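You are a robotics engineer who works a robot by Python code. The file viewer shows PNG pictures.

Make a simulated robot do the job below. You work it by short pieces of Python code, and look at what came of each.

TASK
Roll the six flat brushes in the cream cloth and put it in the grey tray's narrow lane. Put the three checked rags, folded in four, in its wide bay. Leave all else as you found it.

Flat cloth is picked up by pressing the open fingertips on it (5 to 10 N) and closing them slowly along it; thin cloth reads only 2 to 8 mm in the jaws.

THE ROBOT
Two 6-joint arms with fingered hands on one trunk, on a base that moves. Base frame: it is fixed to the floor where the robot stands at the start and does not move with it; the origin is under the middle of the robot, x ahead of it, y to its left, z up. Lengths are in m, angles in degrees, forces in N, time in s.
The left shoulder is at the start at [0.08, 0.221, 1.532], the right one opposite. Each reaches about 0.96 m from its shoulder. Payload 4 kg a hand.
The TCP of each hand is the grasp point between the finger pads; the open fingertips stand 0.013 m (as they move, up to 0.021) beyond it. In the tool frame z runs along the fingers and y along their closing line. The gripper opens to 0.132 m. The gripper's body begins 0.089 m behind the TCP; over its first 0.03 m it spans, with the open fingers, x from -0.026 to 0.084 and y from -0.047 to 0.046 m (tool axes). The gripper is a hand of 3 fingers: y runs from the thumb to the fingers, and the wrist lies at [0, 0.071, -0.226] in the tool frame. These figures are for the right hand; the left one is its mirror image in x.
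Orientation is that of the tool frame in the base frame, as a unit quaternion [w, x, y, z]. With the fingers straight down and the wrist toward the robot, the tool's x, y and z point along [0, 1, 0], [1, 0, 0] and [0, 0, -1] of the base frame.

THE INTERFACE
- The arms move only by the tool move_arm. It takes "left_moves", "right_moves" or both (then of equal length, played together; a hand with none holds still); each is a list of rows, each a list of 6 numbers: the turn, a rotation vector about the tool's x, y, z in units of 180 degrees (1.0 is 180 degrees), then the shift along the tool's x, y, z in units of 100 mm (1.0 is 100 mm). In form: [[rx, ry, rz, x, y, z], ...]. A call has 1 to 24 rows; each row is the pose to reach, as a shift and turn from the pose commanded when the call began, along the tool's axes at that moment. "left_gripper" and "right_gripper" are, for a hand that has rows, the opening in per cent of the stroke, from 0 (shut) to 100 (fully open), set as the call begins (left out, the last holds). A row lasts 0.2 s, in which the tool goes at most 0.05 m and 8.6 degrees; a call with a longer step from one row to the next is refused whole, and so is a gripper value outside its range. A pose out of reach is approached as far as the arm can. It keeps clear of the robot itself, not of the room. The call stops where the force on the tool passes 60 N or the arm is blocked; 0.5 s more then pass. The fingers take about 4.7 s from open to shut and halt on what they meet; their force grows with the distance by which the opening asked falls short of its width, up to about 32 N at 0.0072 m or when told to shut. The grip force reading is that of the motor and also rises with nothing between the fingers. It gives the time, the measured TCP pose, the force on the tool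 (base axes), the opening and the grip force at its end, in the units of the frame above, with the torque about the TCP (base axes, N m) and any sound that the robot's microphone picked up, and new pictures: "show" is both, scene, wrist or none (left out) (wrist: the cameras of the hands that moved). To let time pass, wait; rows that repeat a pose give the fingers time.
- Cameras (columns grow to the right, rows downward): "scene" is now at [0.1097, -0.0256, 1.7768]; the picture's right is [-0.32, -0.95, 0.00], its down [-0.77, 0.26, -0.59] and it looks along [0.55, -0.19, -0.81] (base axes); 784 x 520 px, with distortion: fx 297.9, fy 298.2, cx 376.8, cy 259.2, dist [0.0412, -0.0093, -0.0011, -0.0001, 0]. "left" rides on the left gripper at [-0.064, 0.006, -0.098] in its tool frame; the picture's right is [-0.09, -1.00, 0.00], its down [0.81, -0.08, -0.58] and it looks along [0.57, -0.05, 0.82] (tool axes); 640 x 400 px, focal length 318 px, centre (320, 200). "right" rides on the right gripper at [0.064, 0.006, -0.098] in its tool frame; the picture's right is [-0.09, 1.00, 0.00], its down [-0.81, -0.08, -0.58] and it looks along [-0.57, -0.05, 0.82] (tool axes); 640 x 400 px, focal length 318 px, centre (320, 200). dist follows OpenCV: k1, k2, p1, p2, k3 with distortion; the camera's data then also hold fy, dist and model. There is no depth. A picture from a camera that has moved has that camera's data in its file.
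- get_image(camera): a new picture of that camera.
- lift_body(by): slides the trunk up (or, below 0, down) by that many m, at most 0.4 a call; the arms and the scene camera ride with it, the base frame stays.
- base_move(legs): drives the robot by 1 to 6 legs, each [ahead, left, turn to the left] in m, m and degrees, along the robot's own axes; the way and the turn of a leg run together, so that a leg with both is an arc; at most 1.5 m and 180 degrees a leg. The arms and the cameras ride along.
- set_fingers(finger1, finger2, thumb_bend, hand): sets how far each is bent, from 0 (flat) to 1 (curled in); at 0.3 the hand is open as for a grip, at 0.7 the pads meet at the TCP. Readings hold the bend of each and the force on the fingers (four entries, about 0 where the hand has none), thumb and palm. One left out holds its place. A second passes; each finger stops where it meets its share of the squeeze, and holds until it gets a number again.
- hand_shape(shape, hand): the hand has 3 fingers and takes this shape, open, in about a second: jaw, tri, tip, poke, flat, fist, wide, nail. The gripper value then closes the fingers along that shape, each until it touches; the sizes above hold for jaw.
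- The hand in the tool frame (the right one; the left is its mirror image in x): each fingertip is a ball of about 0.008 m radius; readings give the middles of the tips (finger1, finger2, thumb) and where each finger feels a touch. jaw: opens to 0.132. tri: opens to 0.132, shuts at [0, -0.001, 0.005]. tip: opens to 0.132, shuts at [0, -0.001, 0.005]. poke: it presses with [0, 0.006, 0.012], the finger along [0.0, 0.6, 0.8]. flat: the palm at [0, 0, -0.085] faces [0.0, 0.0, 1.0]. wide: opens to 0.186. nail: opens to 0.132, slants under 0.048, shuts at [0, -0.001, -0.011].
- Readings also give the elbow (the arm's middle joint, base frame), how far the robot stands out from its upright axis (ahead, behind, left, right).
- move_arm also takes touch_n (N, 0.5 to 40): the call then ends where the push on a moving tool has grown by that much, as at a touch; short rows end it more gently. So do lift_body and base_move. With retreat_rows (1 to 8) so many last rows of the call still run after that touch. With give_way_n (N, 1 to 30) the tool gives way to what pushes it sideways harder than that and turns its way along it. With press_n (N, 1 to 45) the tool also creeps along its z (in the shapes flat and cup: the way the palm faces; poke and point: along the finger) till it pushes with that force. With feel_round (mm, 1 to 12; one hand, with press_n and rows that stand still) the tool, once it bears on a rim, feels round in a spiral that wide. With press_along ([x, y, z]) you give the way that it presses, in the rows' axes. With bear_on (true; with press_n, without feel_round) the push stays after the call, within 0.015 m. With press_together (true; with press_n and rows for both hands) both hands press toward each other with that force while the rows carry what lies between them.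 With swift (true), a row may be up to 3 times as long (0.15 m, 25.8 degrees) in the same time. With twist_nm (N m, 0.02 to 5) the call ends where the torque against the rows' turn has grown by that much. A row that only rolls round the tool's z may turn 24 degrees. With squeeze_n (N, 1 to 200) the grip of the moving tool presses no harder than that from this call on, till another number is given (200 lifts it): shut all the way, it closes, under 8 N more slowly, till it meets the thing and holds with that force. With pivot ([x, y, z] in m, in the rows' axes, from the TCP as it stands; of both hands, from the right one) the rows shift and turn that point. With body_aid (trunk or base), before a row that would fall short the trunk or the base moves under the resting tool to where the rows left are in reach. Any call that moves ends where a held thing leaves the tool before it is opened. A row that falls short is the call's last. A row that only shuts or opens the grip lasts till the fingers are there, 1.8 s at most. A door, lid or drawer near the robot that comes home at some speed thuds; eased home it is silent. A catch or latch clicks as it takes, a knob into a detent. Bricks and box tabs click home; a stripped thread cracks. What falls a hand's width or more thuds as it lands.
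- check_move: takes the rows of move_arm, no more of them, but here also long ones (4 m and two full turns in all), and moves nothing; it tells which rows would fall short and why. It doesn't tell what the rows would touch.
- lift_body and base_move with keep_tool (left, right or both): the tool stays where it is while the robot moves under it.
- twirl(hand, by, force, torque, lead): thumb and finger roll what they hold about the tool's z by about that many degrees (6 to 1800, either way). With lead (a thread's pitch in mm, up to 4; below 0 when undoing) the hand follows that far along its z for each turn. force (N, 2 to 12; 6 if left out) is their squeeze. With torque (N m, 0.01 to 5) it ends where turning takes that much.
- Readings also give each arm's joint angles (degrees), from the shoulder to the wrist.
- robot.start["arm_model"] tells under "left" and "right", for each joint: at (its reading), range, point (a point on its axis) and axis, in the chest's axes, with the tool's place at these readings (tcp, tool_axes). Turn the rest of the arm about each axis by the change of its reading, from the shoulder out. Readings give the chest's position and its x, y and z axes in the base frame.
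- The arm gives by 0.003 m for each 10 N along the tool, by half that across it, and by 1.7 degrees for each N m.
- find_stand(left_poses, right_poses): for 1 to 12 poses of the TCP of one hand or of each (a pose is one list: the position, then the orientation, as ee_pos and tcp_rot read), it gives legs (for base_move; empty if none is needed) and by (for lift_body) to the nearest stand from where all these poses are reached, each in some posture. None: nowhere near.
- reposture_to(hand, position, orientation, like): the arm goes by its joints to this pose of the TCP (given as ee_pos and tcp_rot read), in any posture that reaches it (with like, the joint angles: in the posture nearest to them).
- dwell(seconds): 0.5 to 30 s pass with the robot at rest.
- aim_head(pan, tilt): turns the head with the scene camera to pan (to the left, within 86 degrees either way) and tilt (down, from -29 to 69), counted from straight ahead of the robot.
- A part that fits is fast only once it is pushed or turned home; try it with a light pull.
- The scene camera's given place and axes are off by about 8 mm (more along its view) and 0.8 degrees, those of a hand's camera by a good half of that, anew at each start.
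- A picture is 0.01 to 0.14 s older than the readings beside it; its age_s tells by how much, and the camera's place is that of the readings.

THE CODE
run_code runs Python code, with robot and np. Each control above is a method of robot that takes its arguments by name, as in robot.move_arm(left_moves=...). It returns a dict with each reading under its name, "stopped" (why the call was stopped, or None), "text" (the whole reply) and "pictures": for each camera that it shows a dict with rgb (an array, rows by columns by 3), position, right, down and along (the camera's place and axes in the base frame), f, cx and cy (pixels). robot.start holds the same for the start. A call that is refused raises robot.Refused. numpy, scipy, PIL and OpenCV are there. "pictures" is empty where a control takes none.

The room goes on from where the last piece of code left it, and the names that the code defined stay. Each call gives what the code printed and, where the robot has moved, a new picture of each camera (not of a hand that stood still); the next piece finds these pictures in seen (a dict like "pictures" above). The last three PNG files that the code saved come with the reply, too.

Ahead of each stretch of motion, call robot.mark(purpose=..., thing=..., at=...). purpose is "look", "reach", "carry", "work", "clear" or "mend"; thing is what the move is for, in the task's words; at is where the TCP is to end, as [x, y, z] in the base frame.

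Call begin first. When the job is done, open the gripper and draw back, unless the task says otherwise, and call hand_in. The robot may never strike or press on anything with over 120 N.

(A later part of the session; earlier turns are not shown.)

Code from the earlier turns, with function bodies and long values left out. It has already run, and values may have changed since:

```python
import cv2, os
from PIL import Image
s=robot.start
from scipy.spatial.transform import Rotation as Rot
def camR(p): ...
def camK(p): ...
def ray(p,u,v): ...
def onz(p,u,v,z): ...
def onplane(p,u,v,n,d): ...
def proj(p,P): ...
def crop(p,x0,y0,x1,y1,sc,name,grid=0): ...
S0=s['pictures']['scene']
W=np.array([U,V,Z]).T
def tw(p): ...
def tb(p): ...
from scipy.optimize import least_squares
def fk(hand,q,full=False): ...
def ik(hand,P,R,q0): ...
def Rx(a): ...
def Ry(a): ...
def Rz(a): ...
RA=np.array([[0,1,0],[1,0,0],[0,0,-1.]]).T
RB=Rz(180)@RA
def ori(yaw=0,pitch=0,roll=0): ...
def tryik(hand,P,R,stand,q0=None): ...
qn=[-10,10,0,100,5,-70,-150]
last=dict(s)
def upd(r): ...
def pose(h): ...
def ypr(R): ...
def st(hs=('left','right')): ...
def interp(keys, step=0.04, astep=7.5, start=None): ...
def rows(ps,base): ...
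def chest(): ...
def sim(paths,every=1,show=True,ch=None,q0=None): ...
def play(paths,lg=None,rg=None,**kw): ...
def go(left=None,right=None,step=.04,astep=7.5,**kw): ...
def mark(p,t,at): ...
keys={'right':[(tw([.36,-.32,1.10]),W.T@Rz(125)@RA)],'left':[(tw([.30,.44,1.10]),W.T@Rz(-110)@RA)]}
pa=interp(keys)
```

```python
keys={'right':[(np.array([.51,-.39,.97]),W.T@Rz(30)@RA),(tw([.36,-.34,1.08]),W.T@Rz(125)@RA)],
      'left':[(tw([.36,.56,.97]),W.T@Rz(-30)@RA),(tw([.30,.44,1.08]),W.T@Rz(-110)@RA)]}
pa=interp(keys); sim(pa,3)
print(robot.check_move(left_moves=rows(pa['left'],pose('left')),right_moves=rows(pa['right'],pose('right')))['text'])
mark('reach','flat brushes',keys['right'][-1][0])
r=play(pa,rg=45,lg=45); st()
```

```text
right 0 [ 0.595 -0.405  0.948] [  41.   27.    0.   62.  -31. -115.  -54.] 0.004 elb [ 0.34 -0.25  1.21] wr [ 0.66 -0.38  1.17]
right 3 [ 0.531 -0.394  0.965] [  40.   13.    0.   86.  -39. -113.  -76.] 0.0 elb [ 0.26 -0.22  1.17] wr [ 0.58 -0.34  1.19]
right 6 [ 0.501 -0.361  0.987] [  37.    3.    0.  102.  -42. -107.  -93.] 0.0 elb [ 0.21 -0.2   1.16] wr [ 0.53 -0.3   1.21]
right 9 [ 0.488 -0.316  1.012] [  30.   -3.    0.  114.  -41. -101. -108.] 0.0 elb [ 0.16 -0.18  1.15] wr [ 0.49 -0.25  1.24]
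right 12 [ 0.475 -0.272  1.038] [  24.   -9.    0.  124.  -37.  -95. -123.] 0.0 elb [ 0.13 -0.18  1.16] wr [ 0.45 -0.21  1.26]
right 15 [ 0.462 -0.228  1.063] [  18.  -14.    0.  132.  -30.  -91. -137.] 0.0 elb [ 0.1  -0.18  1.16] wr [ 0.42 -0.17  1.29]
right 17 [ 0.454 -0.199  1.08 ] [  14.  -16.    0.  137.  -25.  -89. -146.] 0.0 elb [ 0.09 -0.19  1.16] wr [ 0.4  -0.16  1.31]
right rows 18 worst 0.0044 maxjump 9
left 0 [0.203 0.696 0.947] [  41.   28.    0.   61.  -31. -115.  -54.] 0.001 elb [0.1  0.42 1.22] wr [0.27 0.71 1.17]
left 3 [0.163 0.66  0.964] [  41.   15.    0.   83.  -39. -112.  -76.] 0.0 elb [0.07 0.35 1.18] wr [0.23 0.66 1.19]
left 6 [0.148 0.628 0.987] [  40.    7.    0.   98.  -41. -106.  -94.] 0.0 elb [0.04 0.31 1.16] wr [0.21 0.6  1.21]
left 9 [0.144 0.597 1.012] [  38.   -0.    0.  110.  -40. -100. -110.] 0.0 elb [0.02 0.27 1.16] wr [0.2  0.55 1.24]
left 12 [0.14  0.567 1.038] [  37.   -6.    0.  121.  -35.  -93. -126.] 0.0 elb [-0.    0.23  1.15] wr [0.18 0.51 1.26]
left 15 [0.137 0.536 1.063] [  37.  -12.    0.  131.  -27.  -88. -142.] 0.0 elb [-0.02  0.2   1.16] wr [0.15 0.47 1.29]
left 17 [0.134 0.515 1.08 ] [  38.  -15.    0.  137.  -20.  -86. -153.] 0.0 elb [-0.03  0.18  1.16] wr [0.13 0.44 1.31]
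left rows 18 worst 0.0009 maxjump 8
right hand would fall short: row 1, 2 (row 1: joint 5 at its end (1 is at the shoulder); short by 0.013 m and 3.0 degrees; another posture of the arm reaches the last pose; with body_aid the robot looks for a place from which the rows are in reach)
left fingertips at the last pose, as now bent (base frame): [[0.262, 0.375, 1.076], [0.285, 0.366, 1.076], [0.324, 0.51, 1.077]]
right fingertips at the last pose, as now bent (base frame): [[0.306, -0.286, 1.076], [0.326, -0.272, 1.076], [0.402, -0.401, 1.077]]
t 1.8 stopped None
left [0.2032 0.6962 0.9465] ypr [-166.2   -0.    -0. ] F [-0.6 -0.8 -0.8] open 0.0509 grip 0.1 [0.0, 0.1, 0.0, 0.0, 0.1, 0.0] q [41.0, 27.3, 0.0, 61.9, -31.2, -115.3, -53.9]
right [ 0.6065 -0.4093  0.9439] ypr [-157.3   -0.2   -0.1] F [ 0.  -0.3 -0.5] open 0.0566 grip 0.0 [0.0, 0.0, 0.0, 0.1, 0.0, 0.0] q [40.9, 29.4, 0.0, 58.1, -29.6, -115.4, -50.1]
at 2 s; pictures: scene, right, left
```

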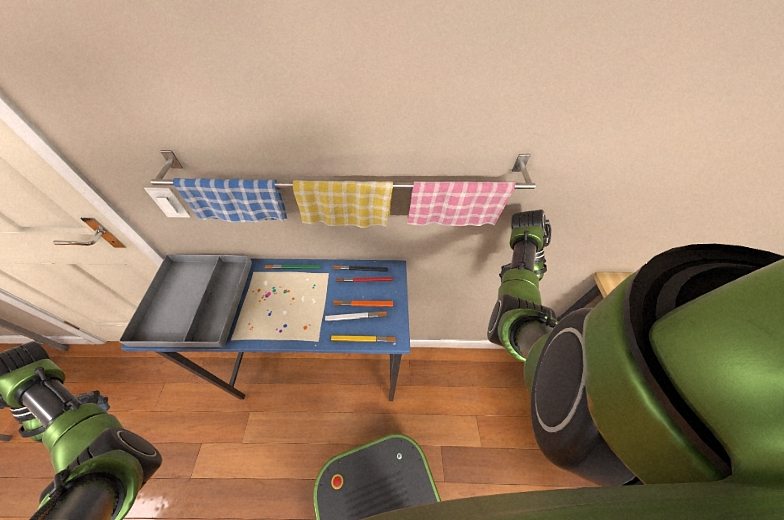

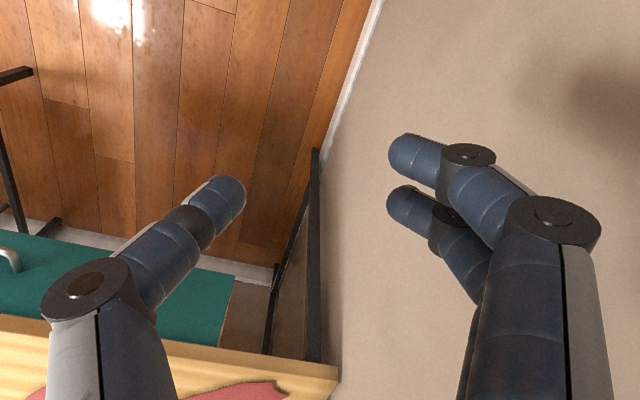

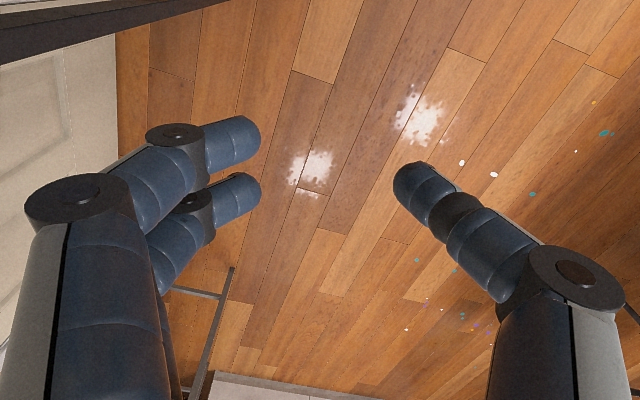

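```python
print(r['text'][:600])
keys={'right':[(np.array([.51,-.39,.97]),W.T@Ry(-10)@Rz(30)@RA),(tw([.36,-.34,1.08]),W.T@Rz(125)@RA)],
      'left':[(tw([.36,.56,.97]),W.T@Ry(-10)@Rz(-30)@RA),(tw([.30,.44,1.08]),W.T@Rz(-110)@RA)]}
def chk(pa,quiet=False):
    n=len(next(iter(pa.values())))
    sel=list(range(n)) if n<=24 else sorted(set(np.linspace(0,n-1,24).round().astype(int)))
    t=robot.check_move(**{h+'_moves':rows([ps[i] for i in sel],pose(h)) for h,ps in pa.items()})['text']
    ok='short' not in t
    if not ok or not quiet: print(t)
    return ok
pa=interp(keys)
if chk(pa):
    r=play(pa); st()
```

```text
clock: 1.8
left_ee_pos: [0.426, 0.587, 0.9465]
left_tcp_rot: [0.0, 0.743, 0.67, 0.0]
left_contact_force: [-0.8, -0.6, -0.8]
left_wrist_torque: [0.06, -0.13, 0.0]
left_opening: 0.0509
left_finger_force: 0.1
left_shape: jaw
left_bend: [0.54, 0.54, 0.55]
left_finger forces: [0.0, 0.1, 0.0, 0.0, 0.1, 0.0]
left_fingertips: [[-0.0117, 0.0346, 0.0046], [0.0118, 0.034, 0.005], [-0.0008, -0.032, 0.0033]]
left_joint angles: [41.0, 27.3, 0.0, 61.9, -31.2, -115.3, -53.9]
left_elbow: [0.236, 0.356, 1.216]
right_ee_pos: [0.433, -0.5898, 0.9439]
right_tcp_rot: [-0.001, 0.688, 0.725, -0.001]
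right_contact_for
every row is in reach
left fingertips at the last pose, as now bent (base frame): [[0.275, 0.411, 1.076], [0.297, 0.403, 1.076], [0.31, 0.473, 1.078]]
right fingertips at the last pose, as now bent (base frame): [[0.327, -0.316, 1.075], [0.347, -0.302, 1.075], [0.381, -0.371, 1.076]]
t 6.7 stopped None
left [0.1321 0.5151 1.0813] ypr [89.6  0.1  0.2] F [ 0.3  0.2 -0.5] open 0.0592 grip 0.1 [0.1, 0.0, 0.0, 0.0, 0.0, 0.1] q [38.4, -15.9, 0.0, 137.4, -19.7, -85.9, -153.4]
right [ 0.4512 -0.1982  1.0802] ypr [-35.1   0.2  -0.1] F [ 0.  -0.1  0.1] open 0.0589 grip 0.1 [0.0, 0.1, 0.0, 0.0, 0.0, 0.1] q [14.2, -16.3, 0.0, 137.6, -24.8, -88.6, -146.1]
at 7 s; pictures: scene, right, left
```

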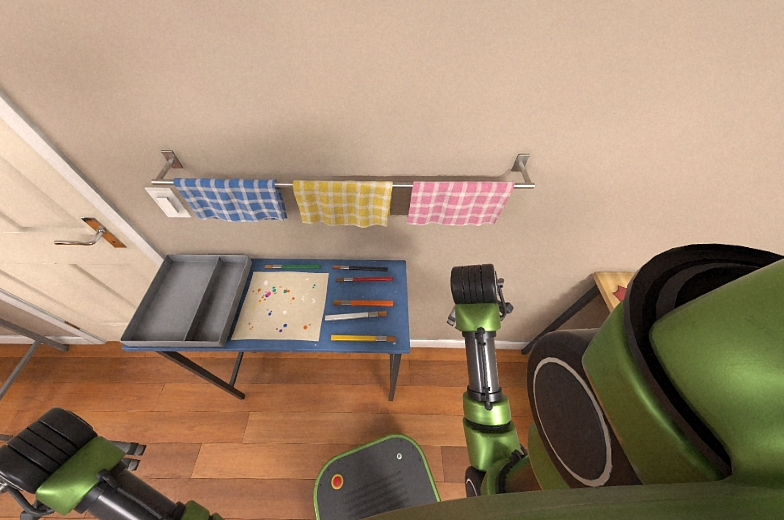

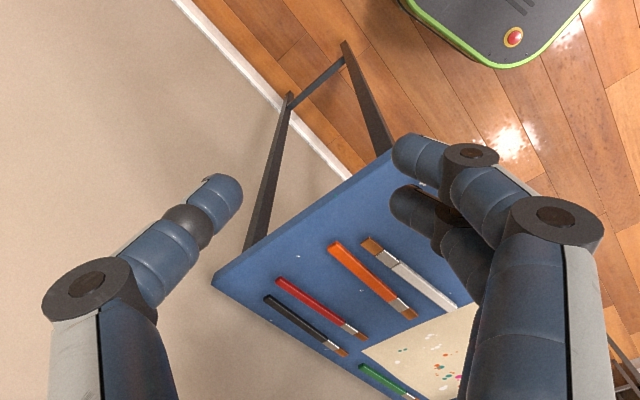

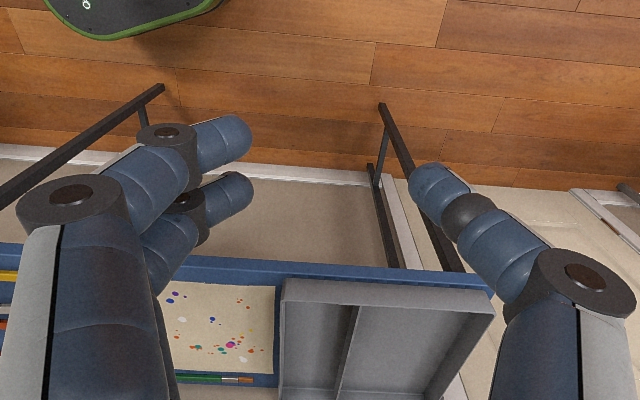

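```python
def tri(*obs):
    A=np.zeros((3,3));b=np.zeros(3)
    for p,u,v in obs:
        o,d=ray(p,u,v); M=np.eye(3)-np.outer(d,d); A+=M; b+=M@o
    X=np.linalg.solve(A,b)
    return tw(X),[round(float(np.linalg.norm(proj(p,X)[0]-[u,v])),1) for p,u,v in obs]
V1={k:dict(v) for k,v in seen.items()}
R1,L1,S1=V1['right'],V1['left'],V1['scene']
print('cloth far right',tri((S1,329,273),(R1,363,350)))
print('table far right',tri((S1,406,260.5),(R1,211,284)))
print('red end',tri((S1,392.5,279.5),(R1,277,280)))
print('orange end',tri((S1,393.5,303.5),(R1,331,245)))
print('cloth near left',tri((S1,231,339.5),(L1,275,286)))
print('cloth far left',tri((S1,253,272),(L1,272,374)))
print('tray near left rim',tri((S1,120,340.5),(L1,494,315)))
print('tray near right rim',tri((S1,220,341),(L1,281,301)))
crop(R1,200,190,480,400,4,'a.png',20)
crop(L1,150,250,510,400,4,'b.png',20)
```

```text
cloth far right (array([0.6908, 0.1913, 0.8857]), [0.4, 0.9])
table far right (array([ 0.7453, -0.0849,  0.8925]), [0.4, 1.1])
red end (array([ 0.6644, -0.0353,  0.8956]), [0.5, 1.4])
orange end (array([ 0.5719, -0.0368,  0.8937]), [0.4, 1.2])
cloth near left (array([0.4547, 0.4758, 0.8609]), [0.0, 0.0])
cloth far left (array([0.7055, 0.4714, 0.8674]), [0.3, 0.5])
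tray near left rim (array([0.4336, 0.7817, 0.9058]), [2.5, 4.8])
tray near right rim (array([0.4354, 0.4877, 0.9009]), [0.4, 0.8])
at 7 s; pictures: a.png, b.png
```

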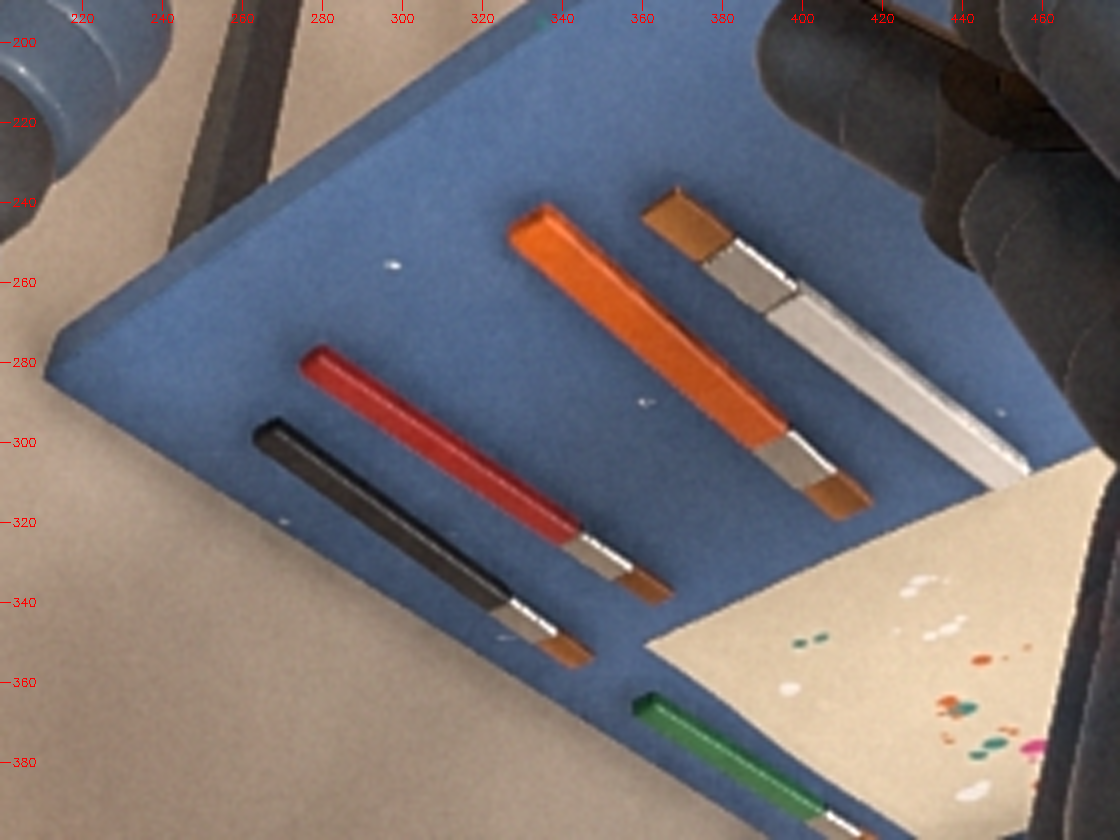

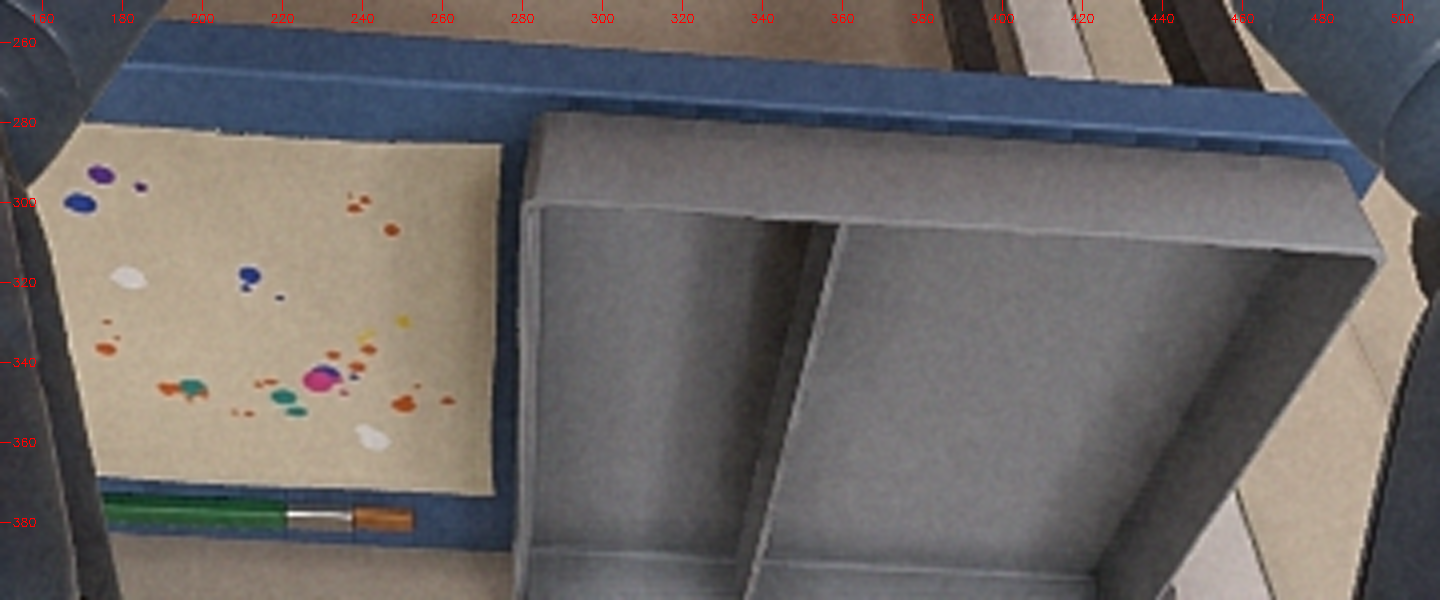

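```python
mark('reach','flat brushes',[.39,-.15,1.08])
r=upd(robot.base_move(legs=[[0.064,0.183,-19.5]]))
print(last['robot x, y, heading'], tw(last['chest position']))
r=upd(robot.aim_head(pan=3,tilt=54)); st()
print(last['robot x, y, heading'], tw(last['chest position']),last['stands out'])
```

```text
[0.0955, 0.1673, -19.3] [0.0323 0.1832 1.5314]
t 9.8 stopped None
left [0.33   0.628  1.0814] ypr [70.   0.   0.1] F [-0.1 -1.1 -0.8] open 0.0592 grip 0.1 [0.0, 0.0, 0.0, 0.1, 0.1, 0.0] q [38.4, -15.8, 0.0, 137.4, -19.7, -86.1, -153.5]
right [ 0.393  -0.1509  1.0797] ypr [-54.6   0.1  -0.2] F [-0.2  0.  -0.2] open 0.0589 grip 0.0 [0.1, 0.0, 0.1, 0.1, 0.1, 0.0] q [14.2, -16.3, 0.0, 137.4, -24.8, -88.6, -146.1]
[0.0955, 0.1673, -19.3] [0.0346 0.1872 1.5314] [0.41, 0.29, 0.51, 0.4]
at 10 s; pictures: scene, right, left
```

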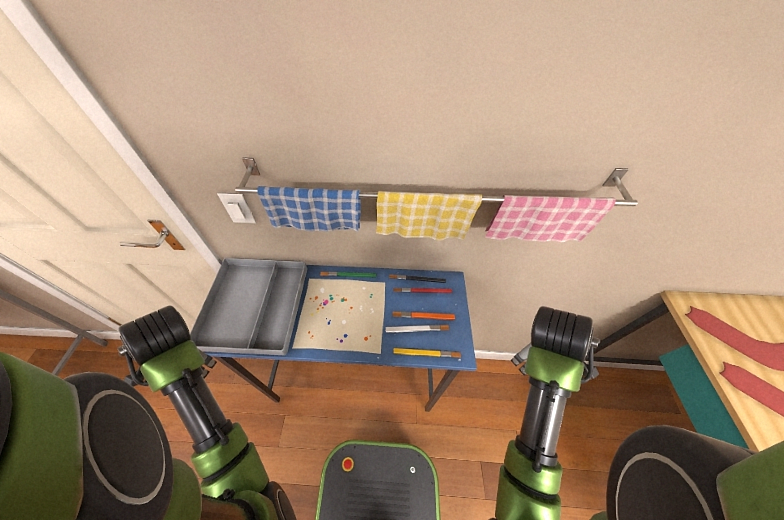

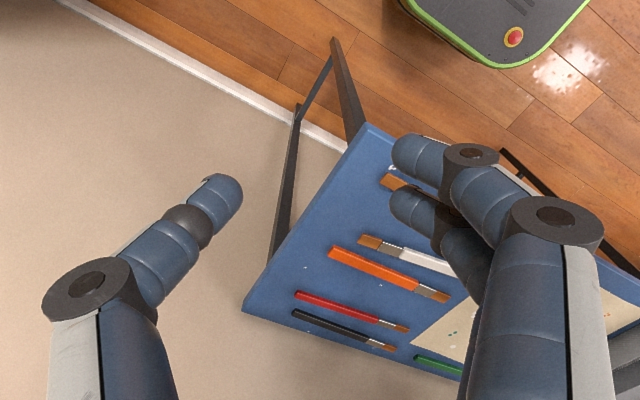

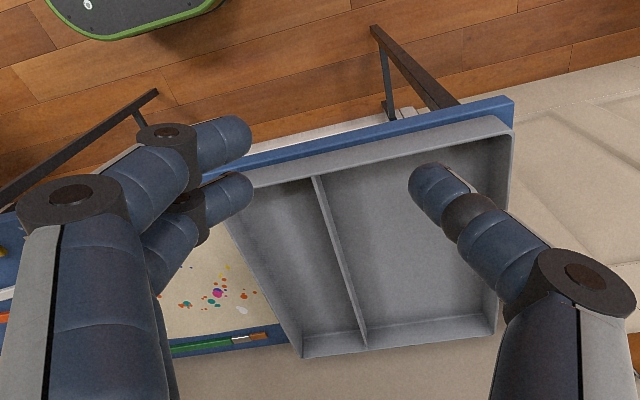

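```python
def avg(cam,n=4):
    ps=[robot.get_image(camera=cam) for _ in range(n)]
    ps=[p['pictures'][cam] for p in ps]
    p=dict(ps[-1]); p['rgb']=np.mean([x['rgb'] for x in ps],0).round().astype(np.uint8); return p
S2=avg('scene');R2=avg('right');L2=avg('left')
crop(S2,180,245,490,380,5,'a.png',10)
crop(R2,230,110,500,400,4,'b.png',20)
crop(L2,150,90,530,380,4,'c.png',20)
```

```text
at 10 s; pictures: a.png, b.png, c.png
```

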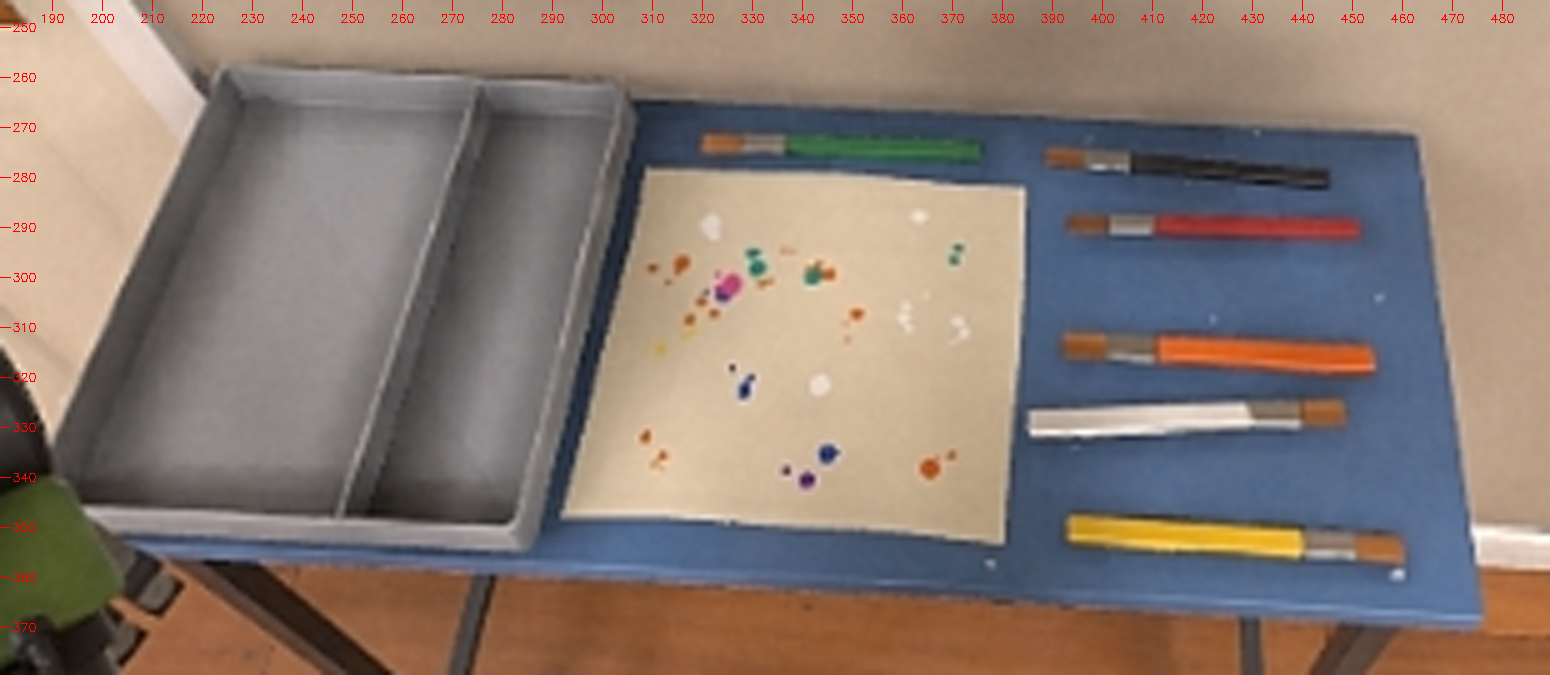

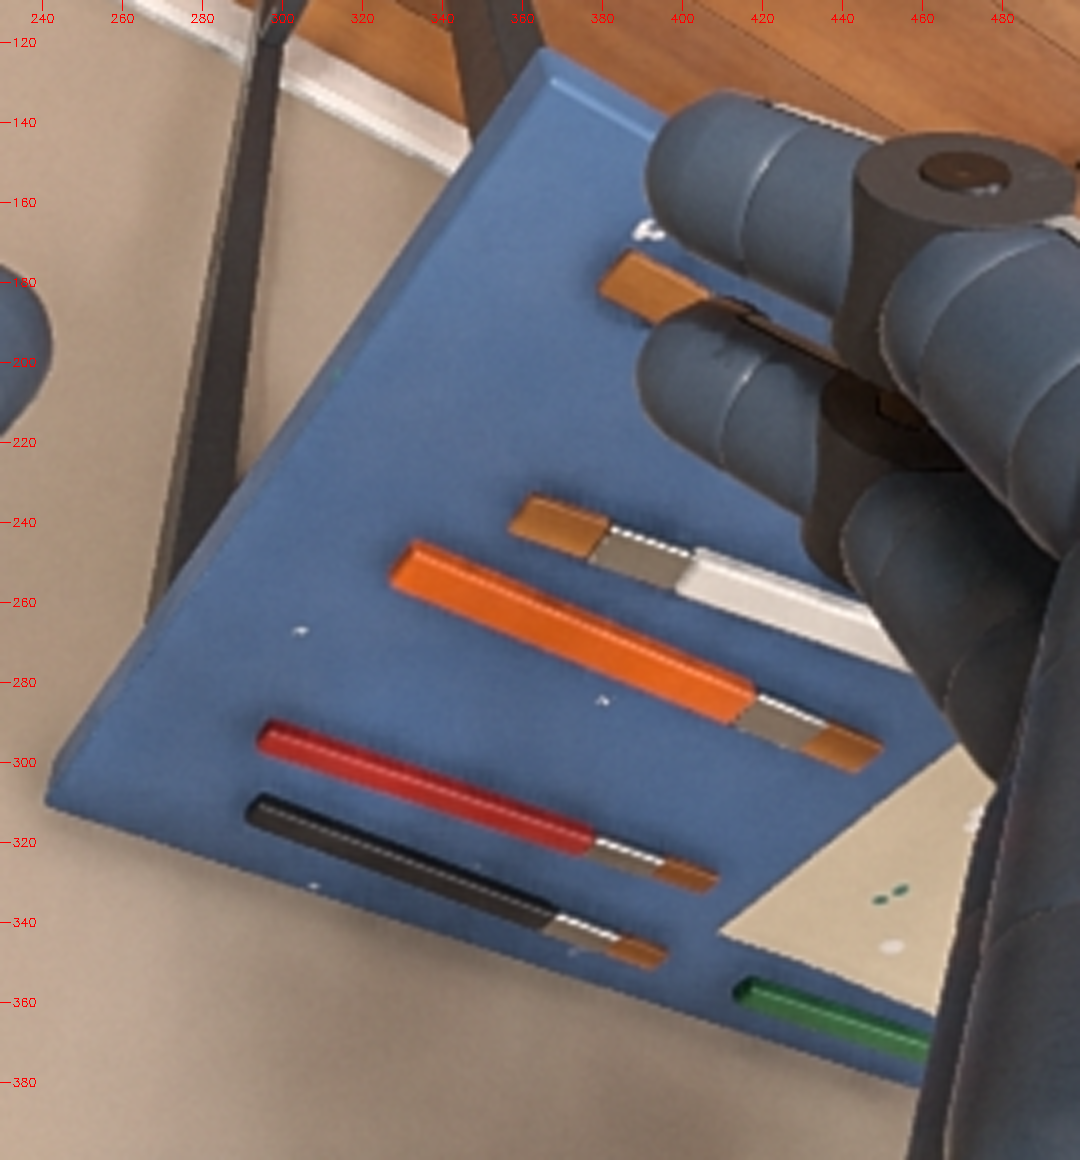

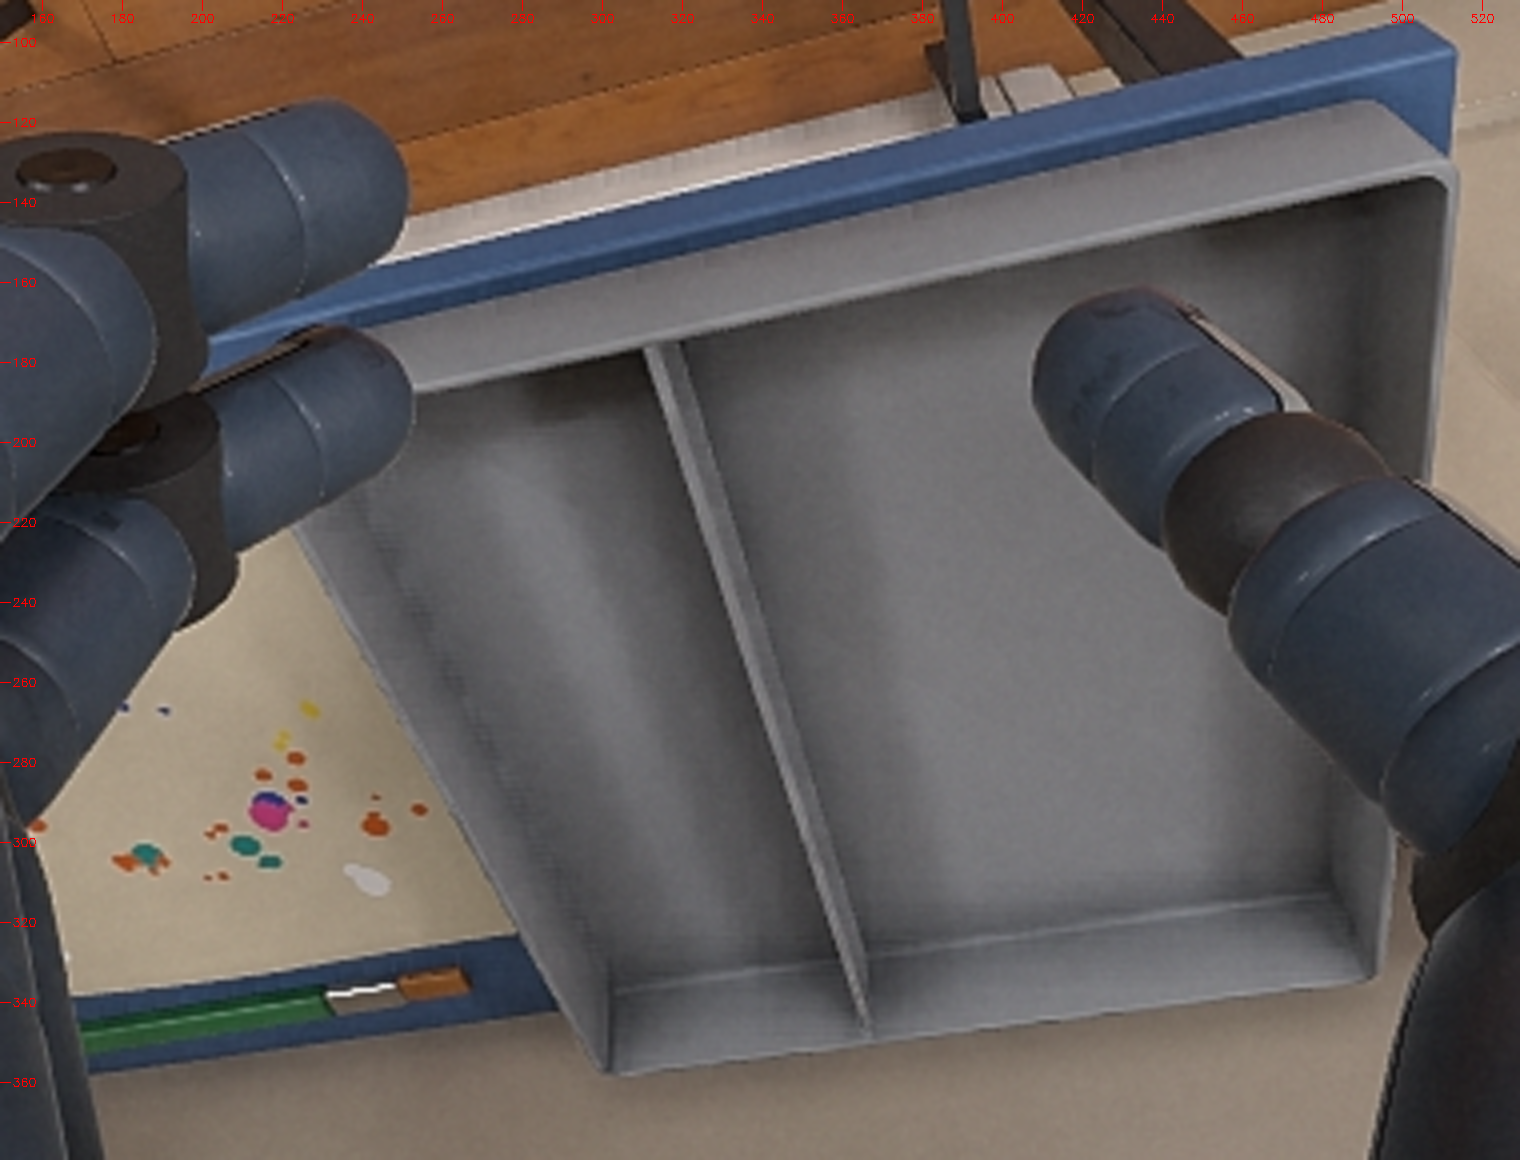

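```python
def Zm(x0,y0,sc,d): return {k:(x0+X/sc-.5,y0+Y/sc-.5) for k,(X,Y) in d.items()}
OBS=[]
OBS.append(('scene',1,S2,Zm(180,245,5,dict(cFL=(647,168),cFR=(1026,187),cNR=(1004,544),cNL=(561,517),pink=(730,285),wFR=(919,216),wFL=(711,227),ob=(682,264),teal=(758,268),yel=(660,349),dA=(1379,297),dB=(1213,317),dC=(1398,574),tFR=(1416,135),tNR=(1480,610),xdN=(338,516),xdF=(478,82),xFR=(624,86),xFL=(222,68),blue=(828,454),pur=(807,480),xNR=(513,523)))))
OBS.append(('right',1,R2,Zm(230,110,4,dict(cFR=(718,933),wFR=(891,946),dA=(300,630),dB=(602,701),dC=(648,230),tFR=(46,803),tNR=(550,82)))))
OBS.append(('right',0,R1,Zm(200,190,4,dict(cFR=(644,645),wFR=(789,688),dA=(393,264),dB=(645,402),tFR=(45,378),pink=(1035,747)))))
OBS.append(('left',1,L2,Zm(150,90,4,dict(pink=(269,815),wFL=(368,880),ob=(375,825),teal=(245,845),yel=(310,710),xdN=(648,346),xdF=(868,1036),xFR=(608,1074),xFL=(1375,977),xNL=(1452,177)))))
OBS.append(('left',0,L1,Zm(150,250,4,dict(pink=(318,381),wFL=(372,437),ob=(403,404),teal=(284,397),yel=(403,321),blue=(80,203),pur=(101,174),cNL=(501,144),cFL=(494,495),xdN=(840,224),xNL=(1380,258),xNR=(528,205)))))
OBS.append(('scene',0,S0,Zm(100,230,5,dict(cFL=(767,210),cFR=(1146,215),cNR=(1094,558),cNL=(655,550),pink=(843,320),wFR=(1036,247),wFL=(828,265),ob=(796,301),teal=(871,302),yel=(769,385),blue=(926,479),pur=(903,505),dA=(1479,309),dB=(1316,334),dC=(1471,569),tFR=(1529,154),tNR=(1551,603),xdN=(421,553),xdF=(598,132),xFR=(738,128),xFL=(334,124),xNL=(100,552),xNR=(598,556)))))
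CAL={c:np.zeros(6) for c in('scene','left','right')}
def fix(p,cam,cal=None,bp=None):
    e=(cal or CAL)[cam]; R=camR(p); q=dict(p)
    pos=np.array(p['position'],float)+R@e[:3]; R=R@Rot.from_rotvec(e[3:]).as_matrix()
    if bp is not None:
        Q=Rot.from_rotvec([0,0,bp[2]]).as_matrix(); pos=Q@pos+[bp[0],bp[1],0]; R=Q@R
    q.update(position=pos,right=R[:,0],down=R[:,1],along=R[:,2]); return q
def ba(OBS,ref,ztp=None,verbose=True):
    names=sorted({k for o in OBS for k in o[3]}); stands=sorted({o[1] for o in OBS}-{ref})
    X0=[]
    for n in names:
        o=[o for o in OBS if n in o[3]][0]; X0.append(onz(o[2],*o[3][n],.92 if n[0]=='x' else .88)[:2])
    x0=np.r_[np.zeros(18),np.zeros(3*len(stands)),.88,.92,np.ravel(X0)]; k=18+3*len(stands)
    def un(x):
        cal={c:x[6*i:6*i+6] for i,c in enumerate(('scene','left','right'))}
        bp={s_:x[18+3*i:21+3*i] for i,s_ in enumerate(stands)}; bp[ref]=None
        pts={n:np.r_[x[k+2+2*i:k+4+2*i],x[k+1] if n[0]=='x' else x[k]+(0 if n[0] in 'dt' and n!='teal' else .002)] for i,n in enumerate(names)}
        return cal,bp,pts
    def f(x):
        cal,bp,pts=un(x); r=[]
        for cam,sd,p,d in OBS:
            q=fix(p,cam,cal,bp[sd]); r.append(((proj(q,[pts[n] for n in d])-np.array(list(d.values())))/.5).ravel())
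        r.append(x[:18]/np.r_[[.005,.005,.008],[.008]*3,[.003]*3,[.005]*3,[.003]*3,[.005]*3])
        r.append(x[18:k]/np.tile([.004,.004,.004],len(stands)))
        if ztp: r.append([(x[k]-ztp)/.0005])
        return np.concatenate(r)
    r=least_squares(f,x0,loss='soft_l1',f_scale=2); cal,bp,pts=un(r.x)
    sd=np.sqrt(np.diag(np.linalg.inv(r.jac.T@r.jac)))
    print('rms',np.sqrt(np.mean(r.fun**2)),'zt',r.x[k],sd[k],'rim',r.x[k+1]); print(cal,bp)
    if verbose:
        for n in names: print(n,tw(pts[n]))
    return cal,pts,r.x[k]
cal,PTS,ZT=ba(OBS,1); CAL.update(cal)
```

```text
rms 0.5232269620044858 zt 0.8740995915876096 0.003204308449777828 rim 0.9145377332618764
{'scene': array([ 0.0027,  0.0028, -0.0044, -0.0007, -0.0093, -0.0024]), 'left': array([-0.0004,  0.003 ,  0.0019, -0.002 , -0.0043, -0.0132]), 'right': array([-0.0003, -0.0045, -0.0027, -0.0004,  0.01  ,  0.0006])} {0: array([-0.0011, -0.0015,  0.0006]), 1: None}
blue [0.4908 0.3175 0.8761]
cFL [0.6948 0.4747 0.8761]
cFR [0.6951 0.2022 0.8761]
cNL [0.4412 0.4752 0.8761]
cNR [0.4407 0.203  0.8761]
dA [ 0.6238 -0.039   0.8741]
dB [0.6014 0.0727 0.8741]
dC [ 0.4395 -0.0325  0.8741]
ob [0.6194 0.4344 0.8761]
pink [0.6053 0.3982 0.8761]
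pur [0.473  0.3282 0.8761]
tFR [ 0.7568 -0.0775  0.8741]
tNR [ 0.4185 -0.08    0.8741]
teal [0.6191 0.3823 0.8761]
wFL [0.6493 0.4194 0.8761]
wFR [0.6665 0.2747 0.8761]
xFL [0.7378 0.779  0.9145]
xFR [0.7389 0.4924 0.9145]
xNL [0.4225 0.7771 0.9145]
xNR [0.4234 0.4886 0.9145]
xdF [0.7355 0.5953 0.9145]
xdN [0.4225 0.5929 0.9145]
yel [0.5561 0.4362 0.8761]
at 10 s; pictures: none, as the robot has not moved
```

```python
def ortho(p,cam,z,u0,u1,v0,v1,res=.0005,name=None,tick=.02,marks=()):
    q=fix(p,cam) if cam else p
    us=np.arange(u1,u0,-res); vs=np.arange(v1,v0,-res)
    VV,UU=np.meshgrid(vs,us); P=np.stack([UU,VV,np.full_like(UU,z)],-1).reshape(-1,3)@W.T
    X=(P-q['position'])@camR(q); K,d=camK(q); x=X[:,0]/X[:,2]; y=X[:,1]/X[:,2]; r2=x*x+y*y
    f=1+d[0]*r2+d[1]*r2**2; xd=x*f+2*d[2]*x*y+d[3]*(r2+2*x*x); yd=y*f+d[2]*(r2+2*y*y)+2*d[3]*x*y
    mx=(K[0,0]*xd+K[0,2]); my=(K[1,1]*yd+K[1,2]); mx[X[:,2]<.01]=-9
    a=cv2.remap(p['rgb'],mx.reshape(UU.shape).astype('f4'),my.reshape(UU.shape).astype('f4'),cv2.INTER_CUBIC)
    raw=a.copy()
    for u in np.arange(np.ceil(u0/tick)*tick,u1,tick):
        Y=int(round((u1-u)/res)); cv2.putText(a,'%.2f'%u,(2,Y+4),0,.4,(255,0,0),1)
        for v in np.arange(np.ceil(v0/tick)*tick,v1,tick):
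            Xx=int(round((v1-v)/res)); cv2.drawMarker(a,(Xx,Y),(255,0,0),cv2.MARKER_CROSS,4,1)
    for v in np.arange(np.ceil(v0/tick)*tick,v1,tick):
        Xx=int(round((v1-v)/res)); cv2.putText(a,'%.2f'%v,(Xx-14,12),0,.4,(255,0,0),1)
    for m in marks: cv2.circle(a,(int(round((v1-m[1])/res)),int(round((u1-m[0])/res))),5,(0,255,255),1)
    if name: Image.fromarray(a).save(name)
    return raw
ortho(S2,'scene',ZT+.008,.40,.78,-.1,.5,.0004,'a.png');
ortho(R2,'right',ZT+.010,.40,.78,-.1,.3,.0004,'b.png');
ortho(R1,'right',ZT+.010,.40,.78,-.1,.3,.0004,'c.png');
```

```text
at 10 s; pictures: a.png, b.png, c.png
```

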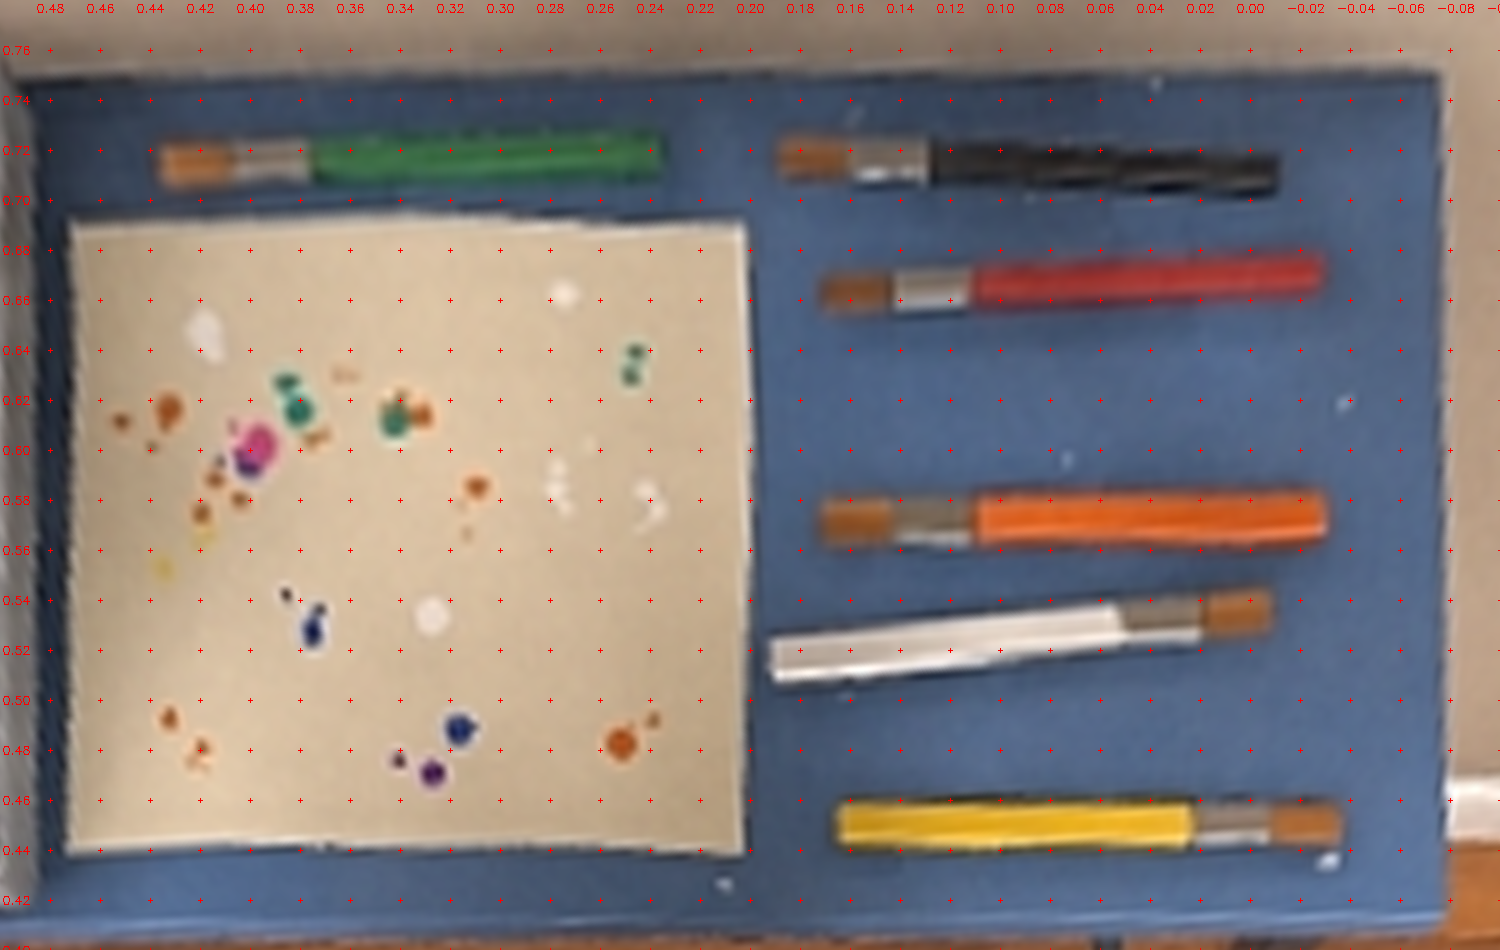

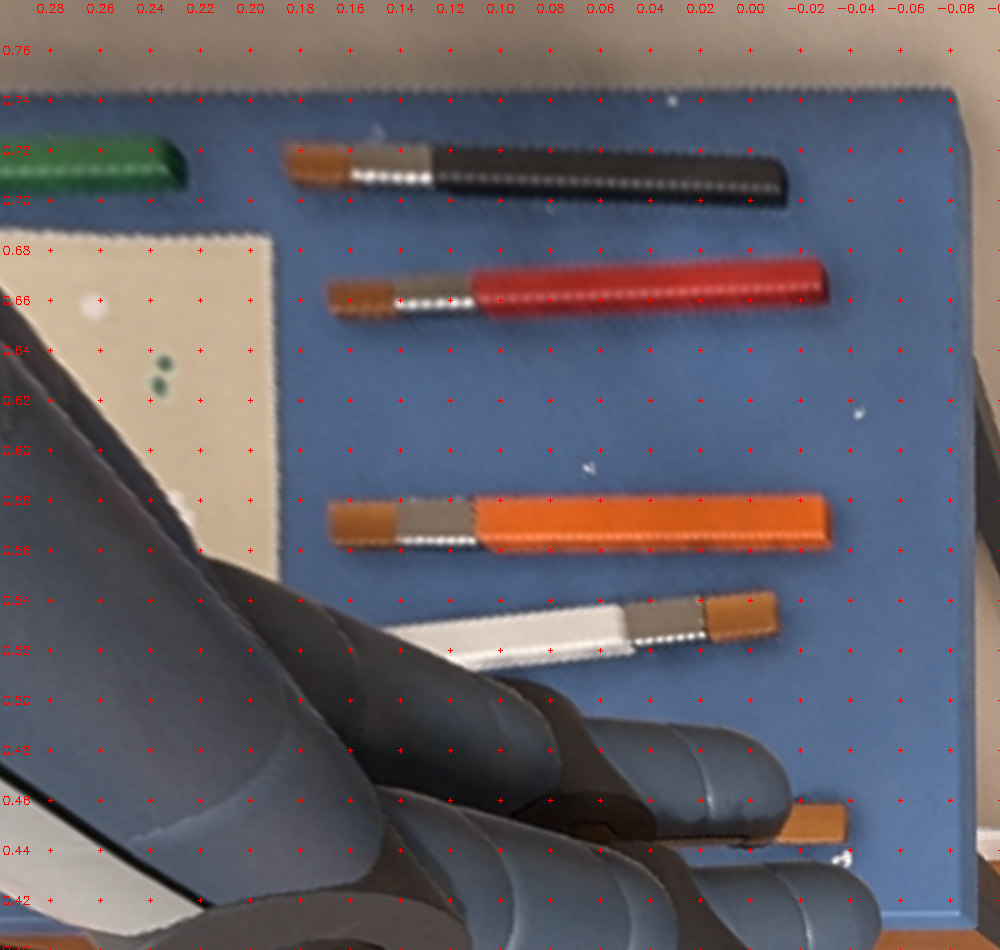

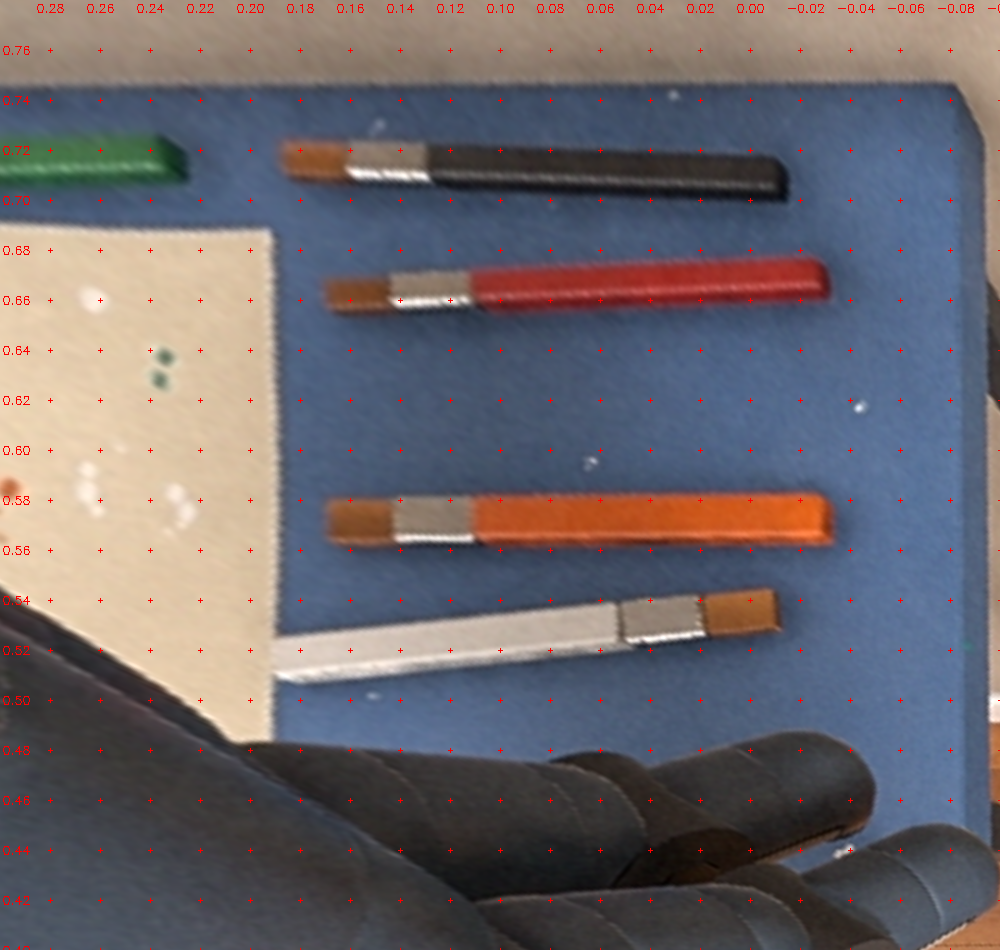

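```python
def toolcam(p,h):
    P,R=pose(h); P=tb(P); R=W@R; q=dict(p)
    q.update(position=R.T@(p['position']-P),right=R.T@p['right'],down=R.T@p['down'],along=R.T@p['along']); return q
TC=toolcam(fix(R2,'right'),'right')
print(last['right_fingertips'],proj(TC,last['right_fingertips']))
for n,(u,v),x in [('f1 distal',(471,153),.0215),('f1 mid',(556,213),.0235),('thumb mid',(85,285),.012),('thumb dist',(188,226),0),('thumb tip',(220,196),0),('f1 tip',(416,157),.012),('f1 prox end',(560,399),.02),('th prox',(85,399),.008)]:
    print(n,onplane(TC,u,v,[1,0,0],x))
print('fully open'); 
for n,(u,v),x in [('f1 distal',(543,153),.0215),('f1 mid',(576,222),.0235),('thumb mid',(81,286),.012),('thumb dist',(122,226),0),('thumb tip',(130,205),0)]:
    print(n,onplane(TC,u,v,[1,0,0],x))
crop(R2,0,100,640,400,2,'a.png',20)
```

```text
[[0.0122, 0.0374, 0.0049], [-0.0122, 0.0369, 0.005], [0.0004, -0.0382, 0.0035]] [[421.0492 159.3154]
 [414.0713 212.4359]
 [223.8099 203.8451]]
f1 distal [ 0.0215  0.0476 -0.0103]
f1 mid [ 0.0235  0.0523 -0.0435]
thumb mid [ 0.012  -0.0589 -0.0443]
thumb dist [ 0.     -0.0487 -0.0083]
thumb tip [ 0.     -0.0414  0.0099]
f1 tip [0.012  0.0362 0.0073]
f1 prox end [ 0.02    0.0332 -0.0782]
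th prox [ 0.008  -0.0455 -0.0695]
fully open
f1 distal [ 0.0215  0.067  -0.0139]
f1 mid [ 0.0235  0.0544 -0.0469]
thumb mid [ 0.012  -0.0597 -0.0446]
thumb dist [ 0.     -0.0749 -0.0053]
thumb tip [ 0.     -0.0786  0.0086]
at 10 s; pictures: a.png
```

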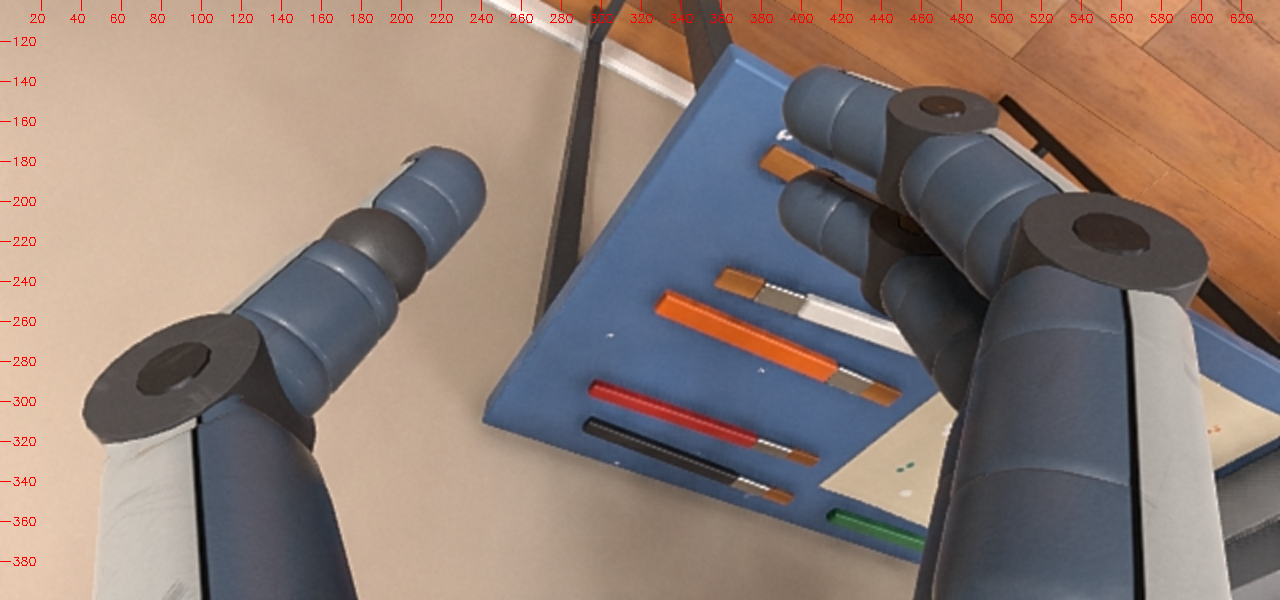

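```python
crop(S2,210,145,430,250,7,'a.png',10)
crop(S2,430,145,650,250,7,'b.png',10)
crop(S0,135,135,355,240,7,'c.png',10)
F2=fix(S2,'scene'); F0=fix(S0,'scene')
print('baseboard',tw(onz(F2,490,358.5,0)),tw(onz(F2,515,360,0)),tw(onz(F0,420,346.5,0)))
```

```text
baseboard [ 0.745  -0.4289  0.    ] [ 0.7464 -0.5718  0.    ] [ 0.7446 -0.2281  0.    ]
at 10 s; pictures: a.png, b.png, c.png
```

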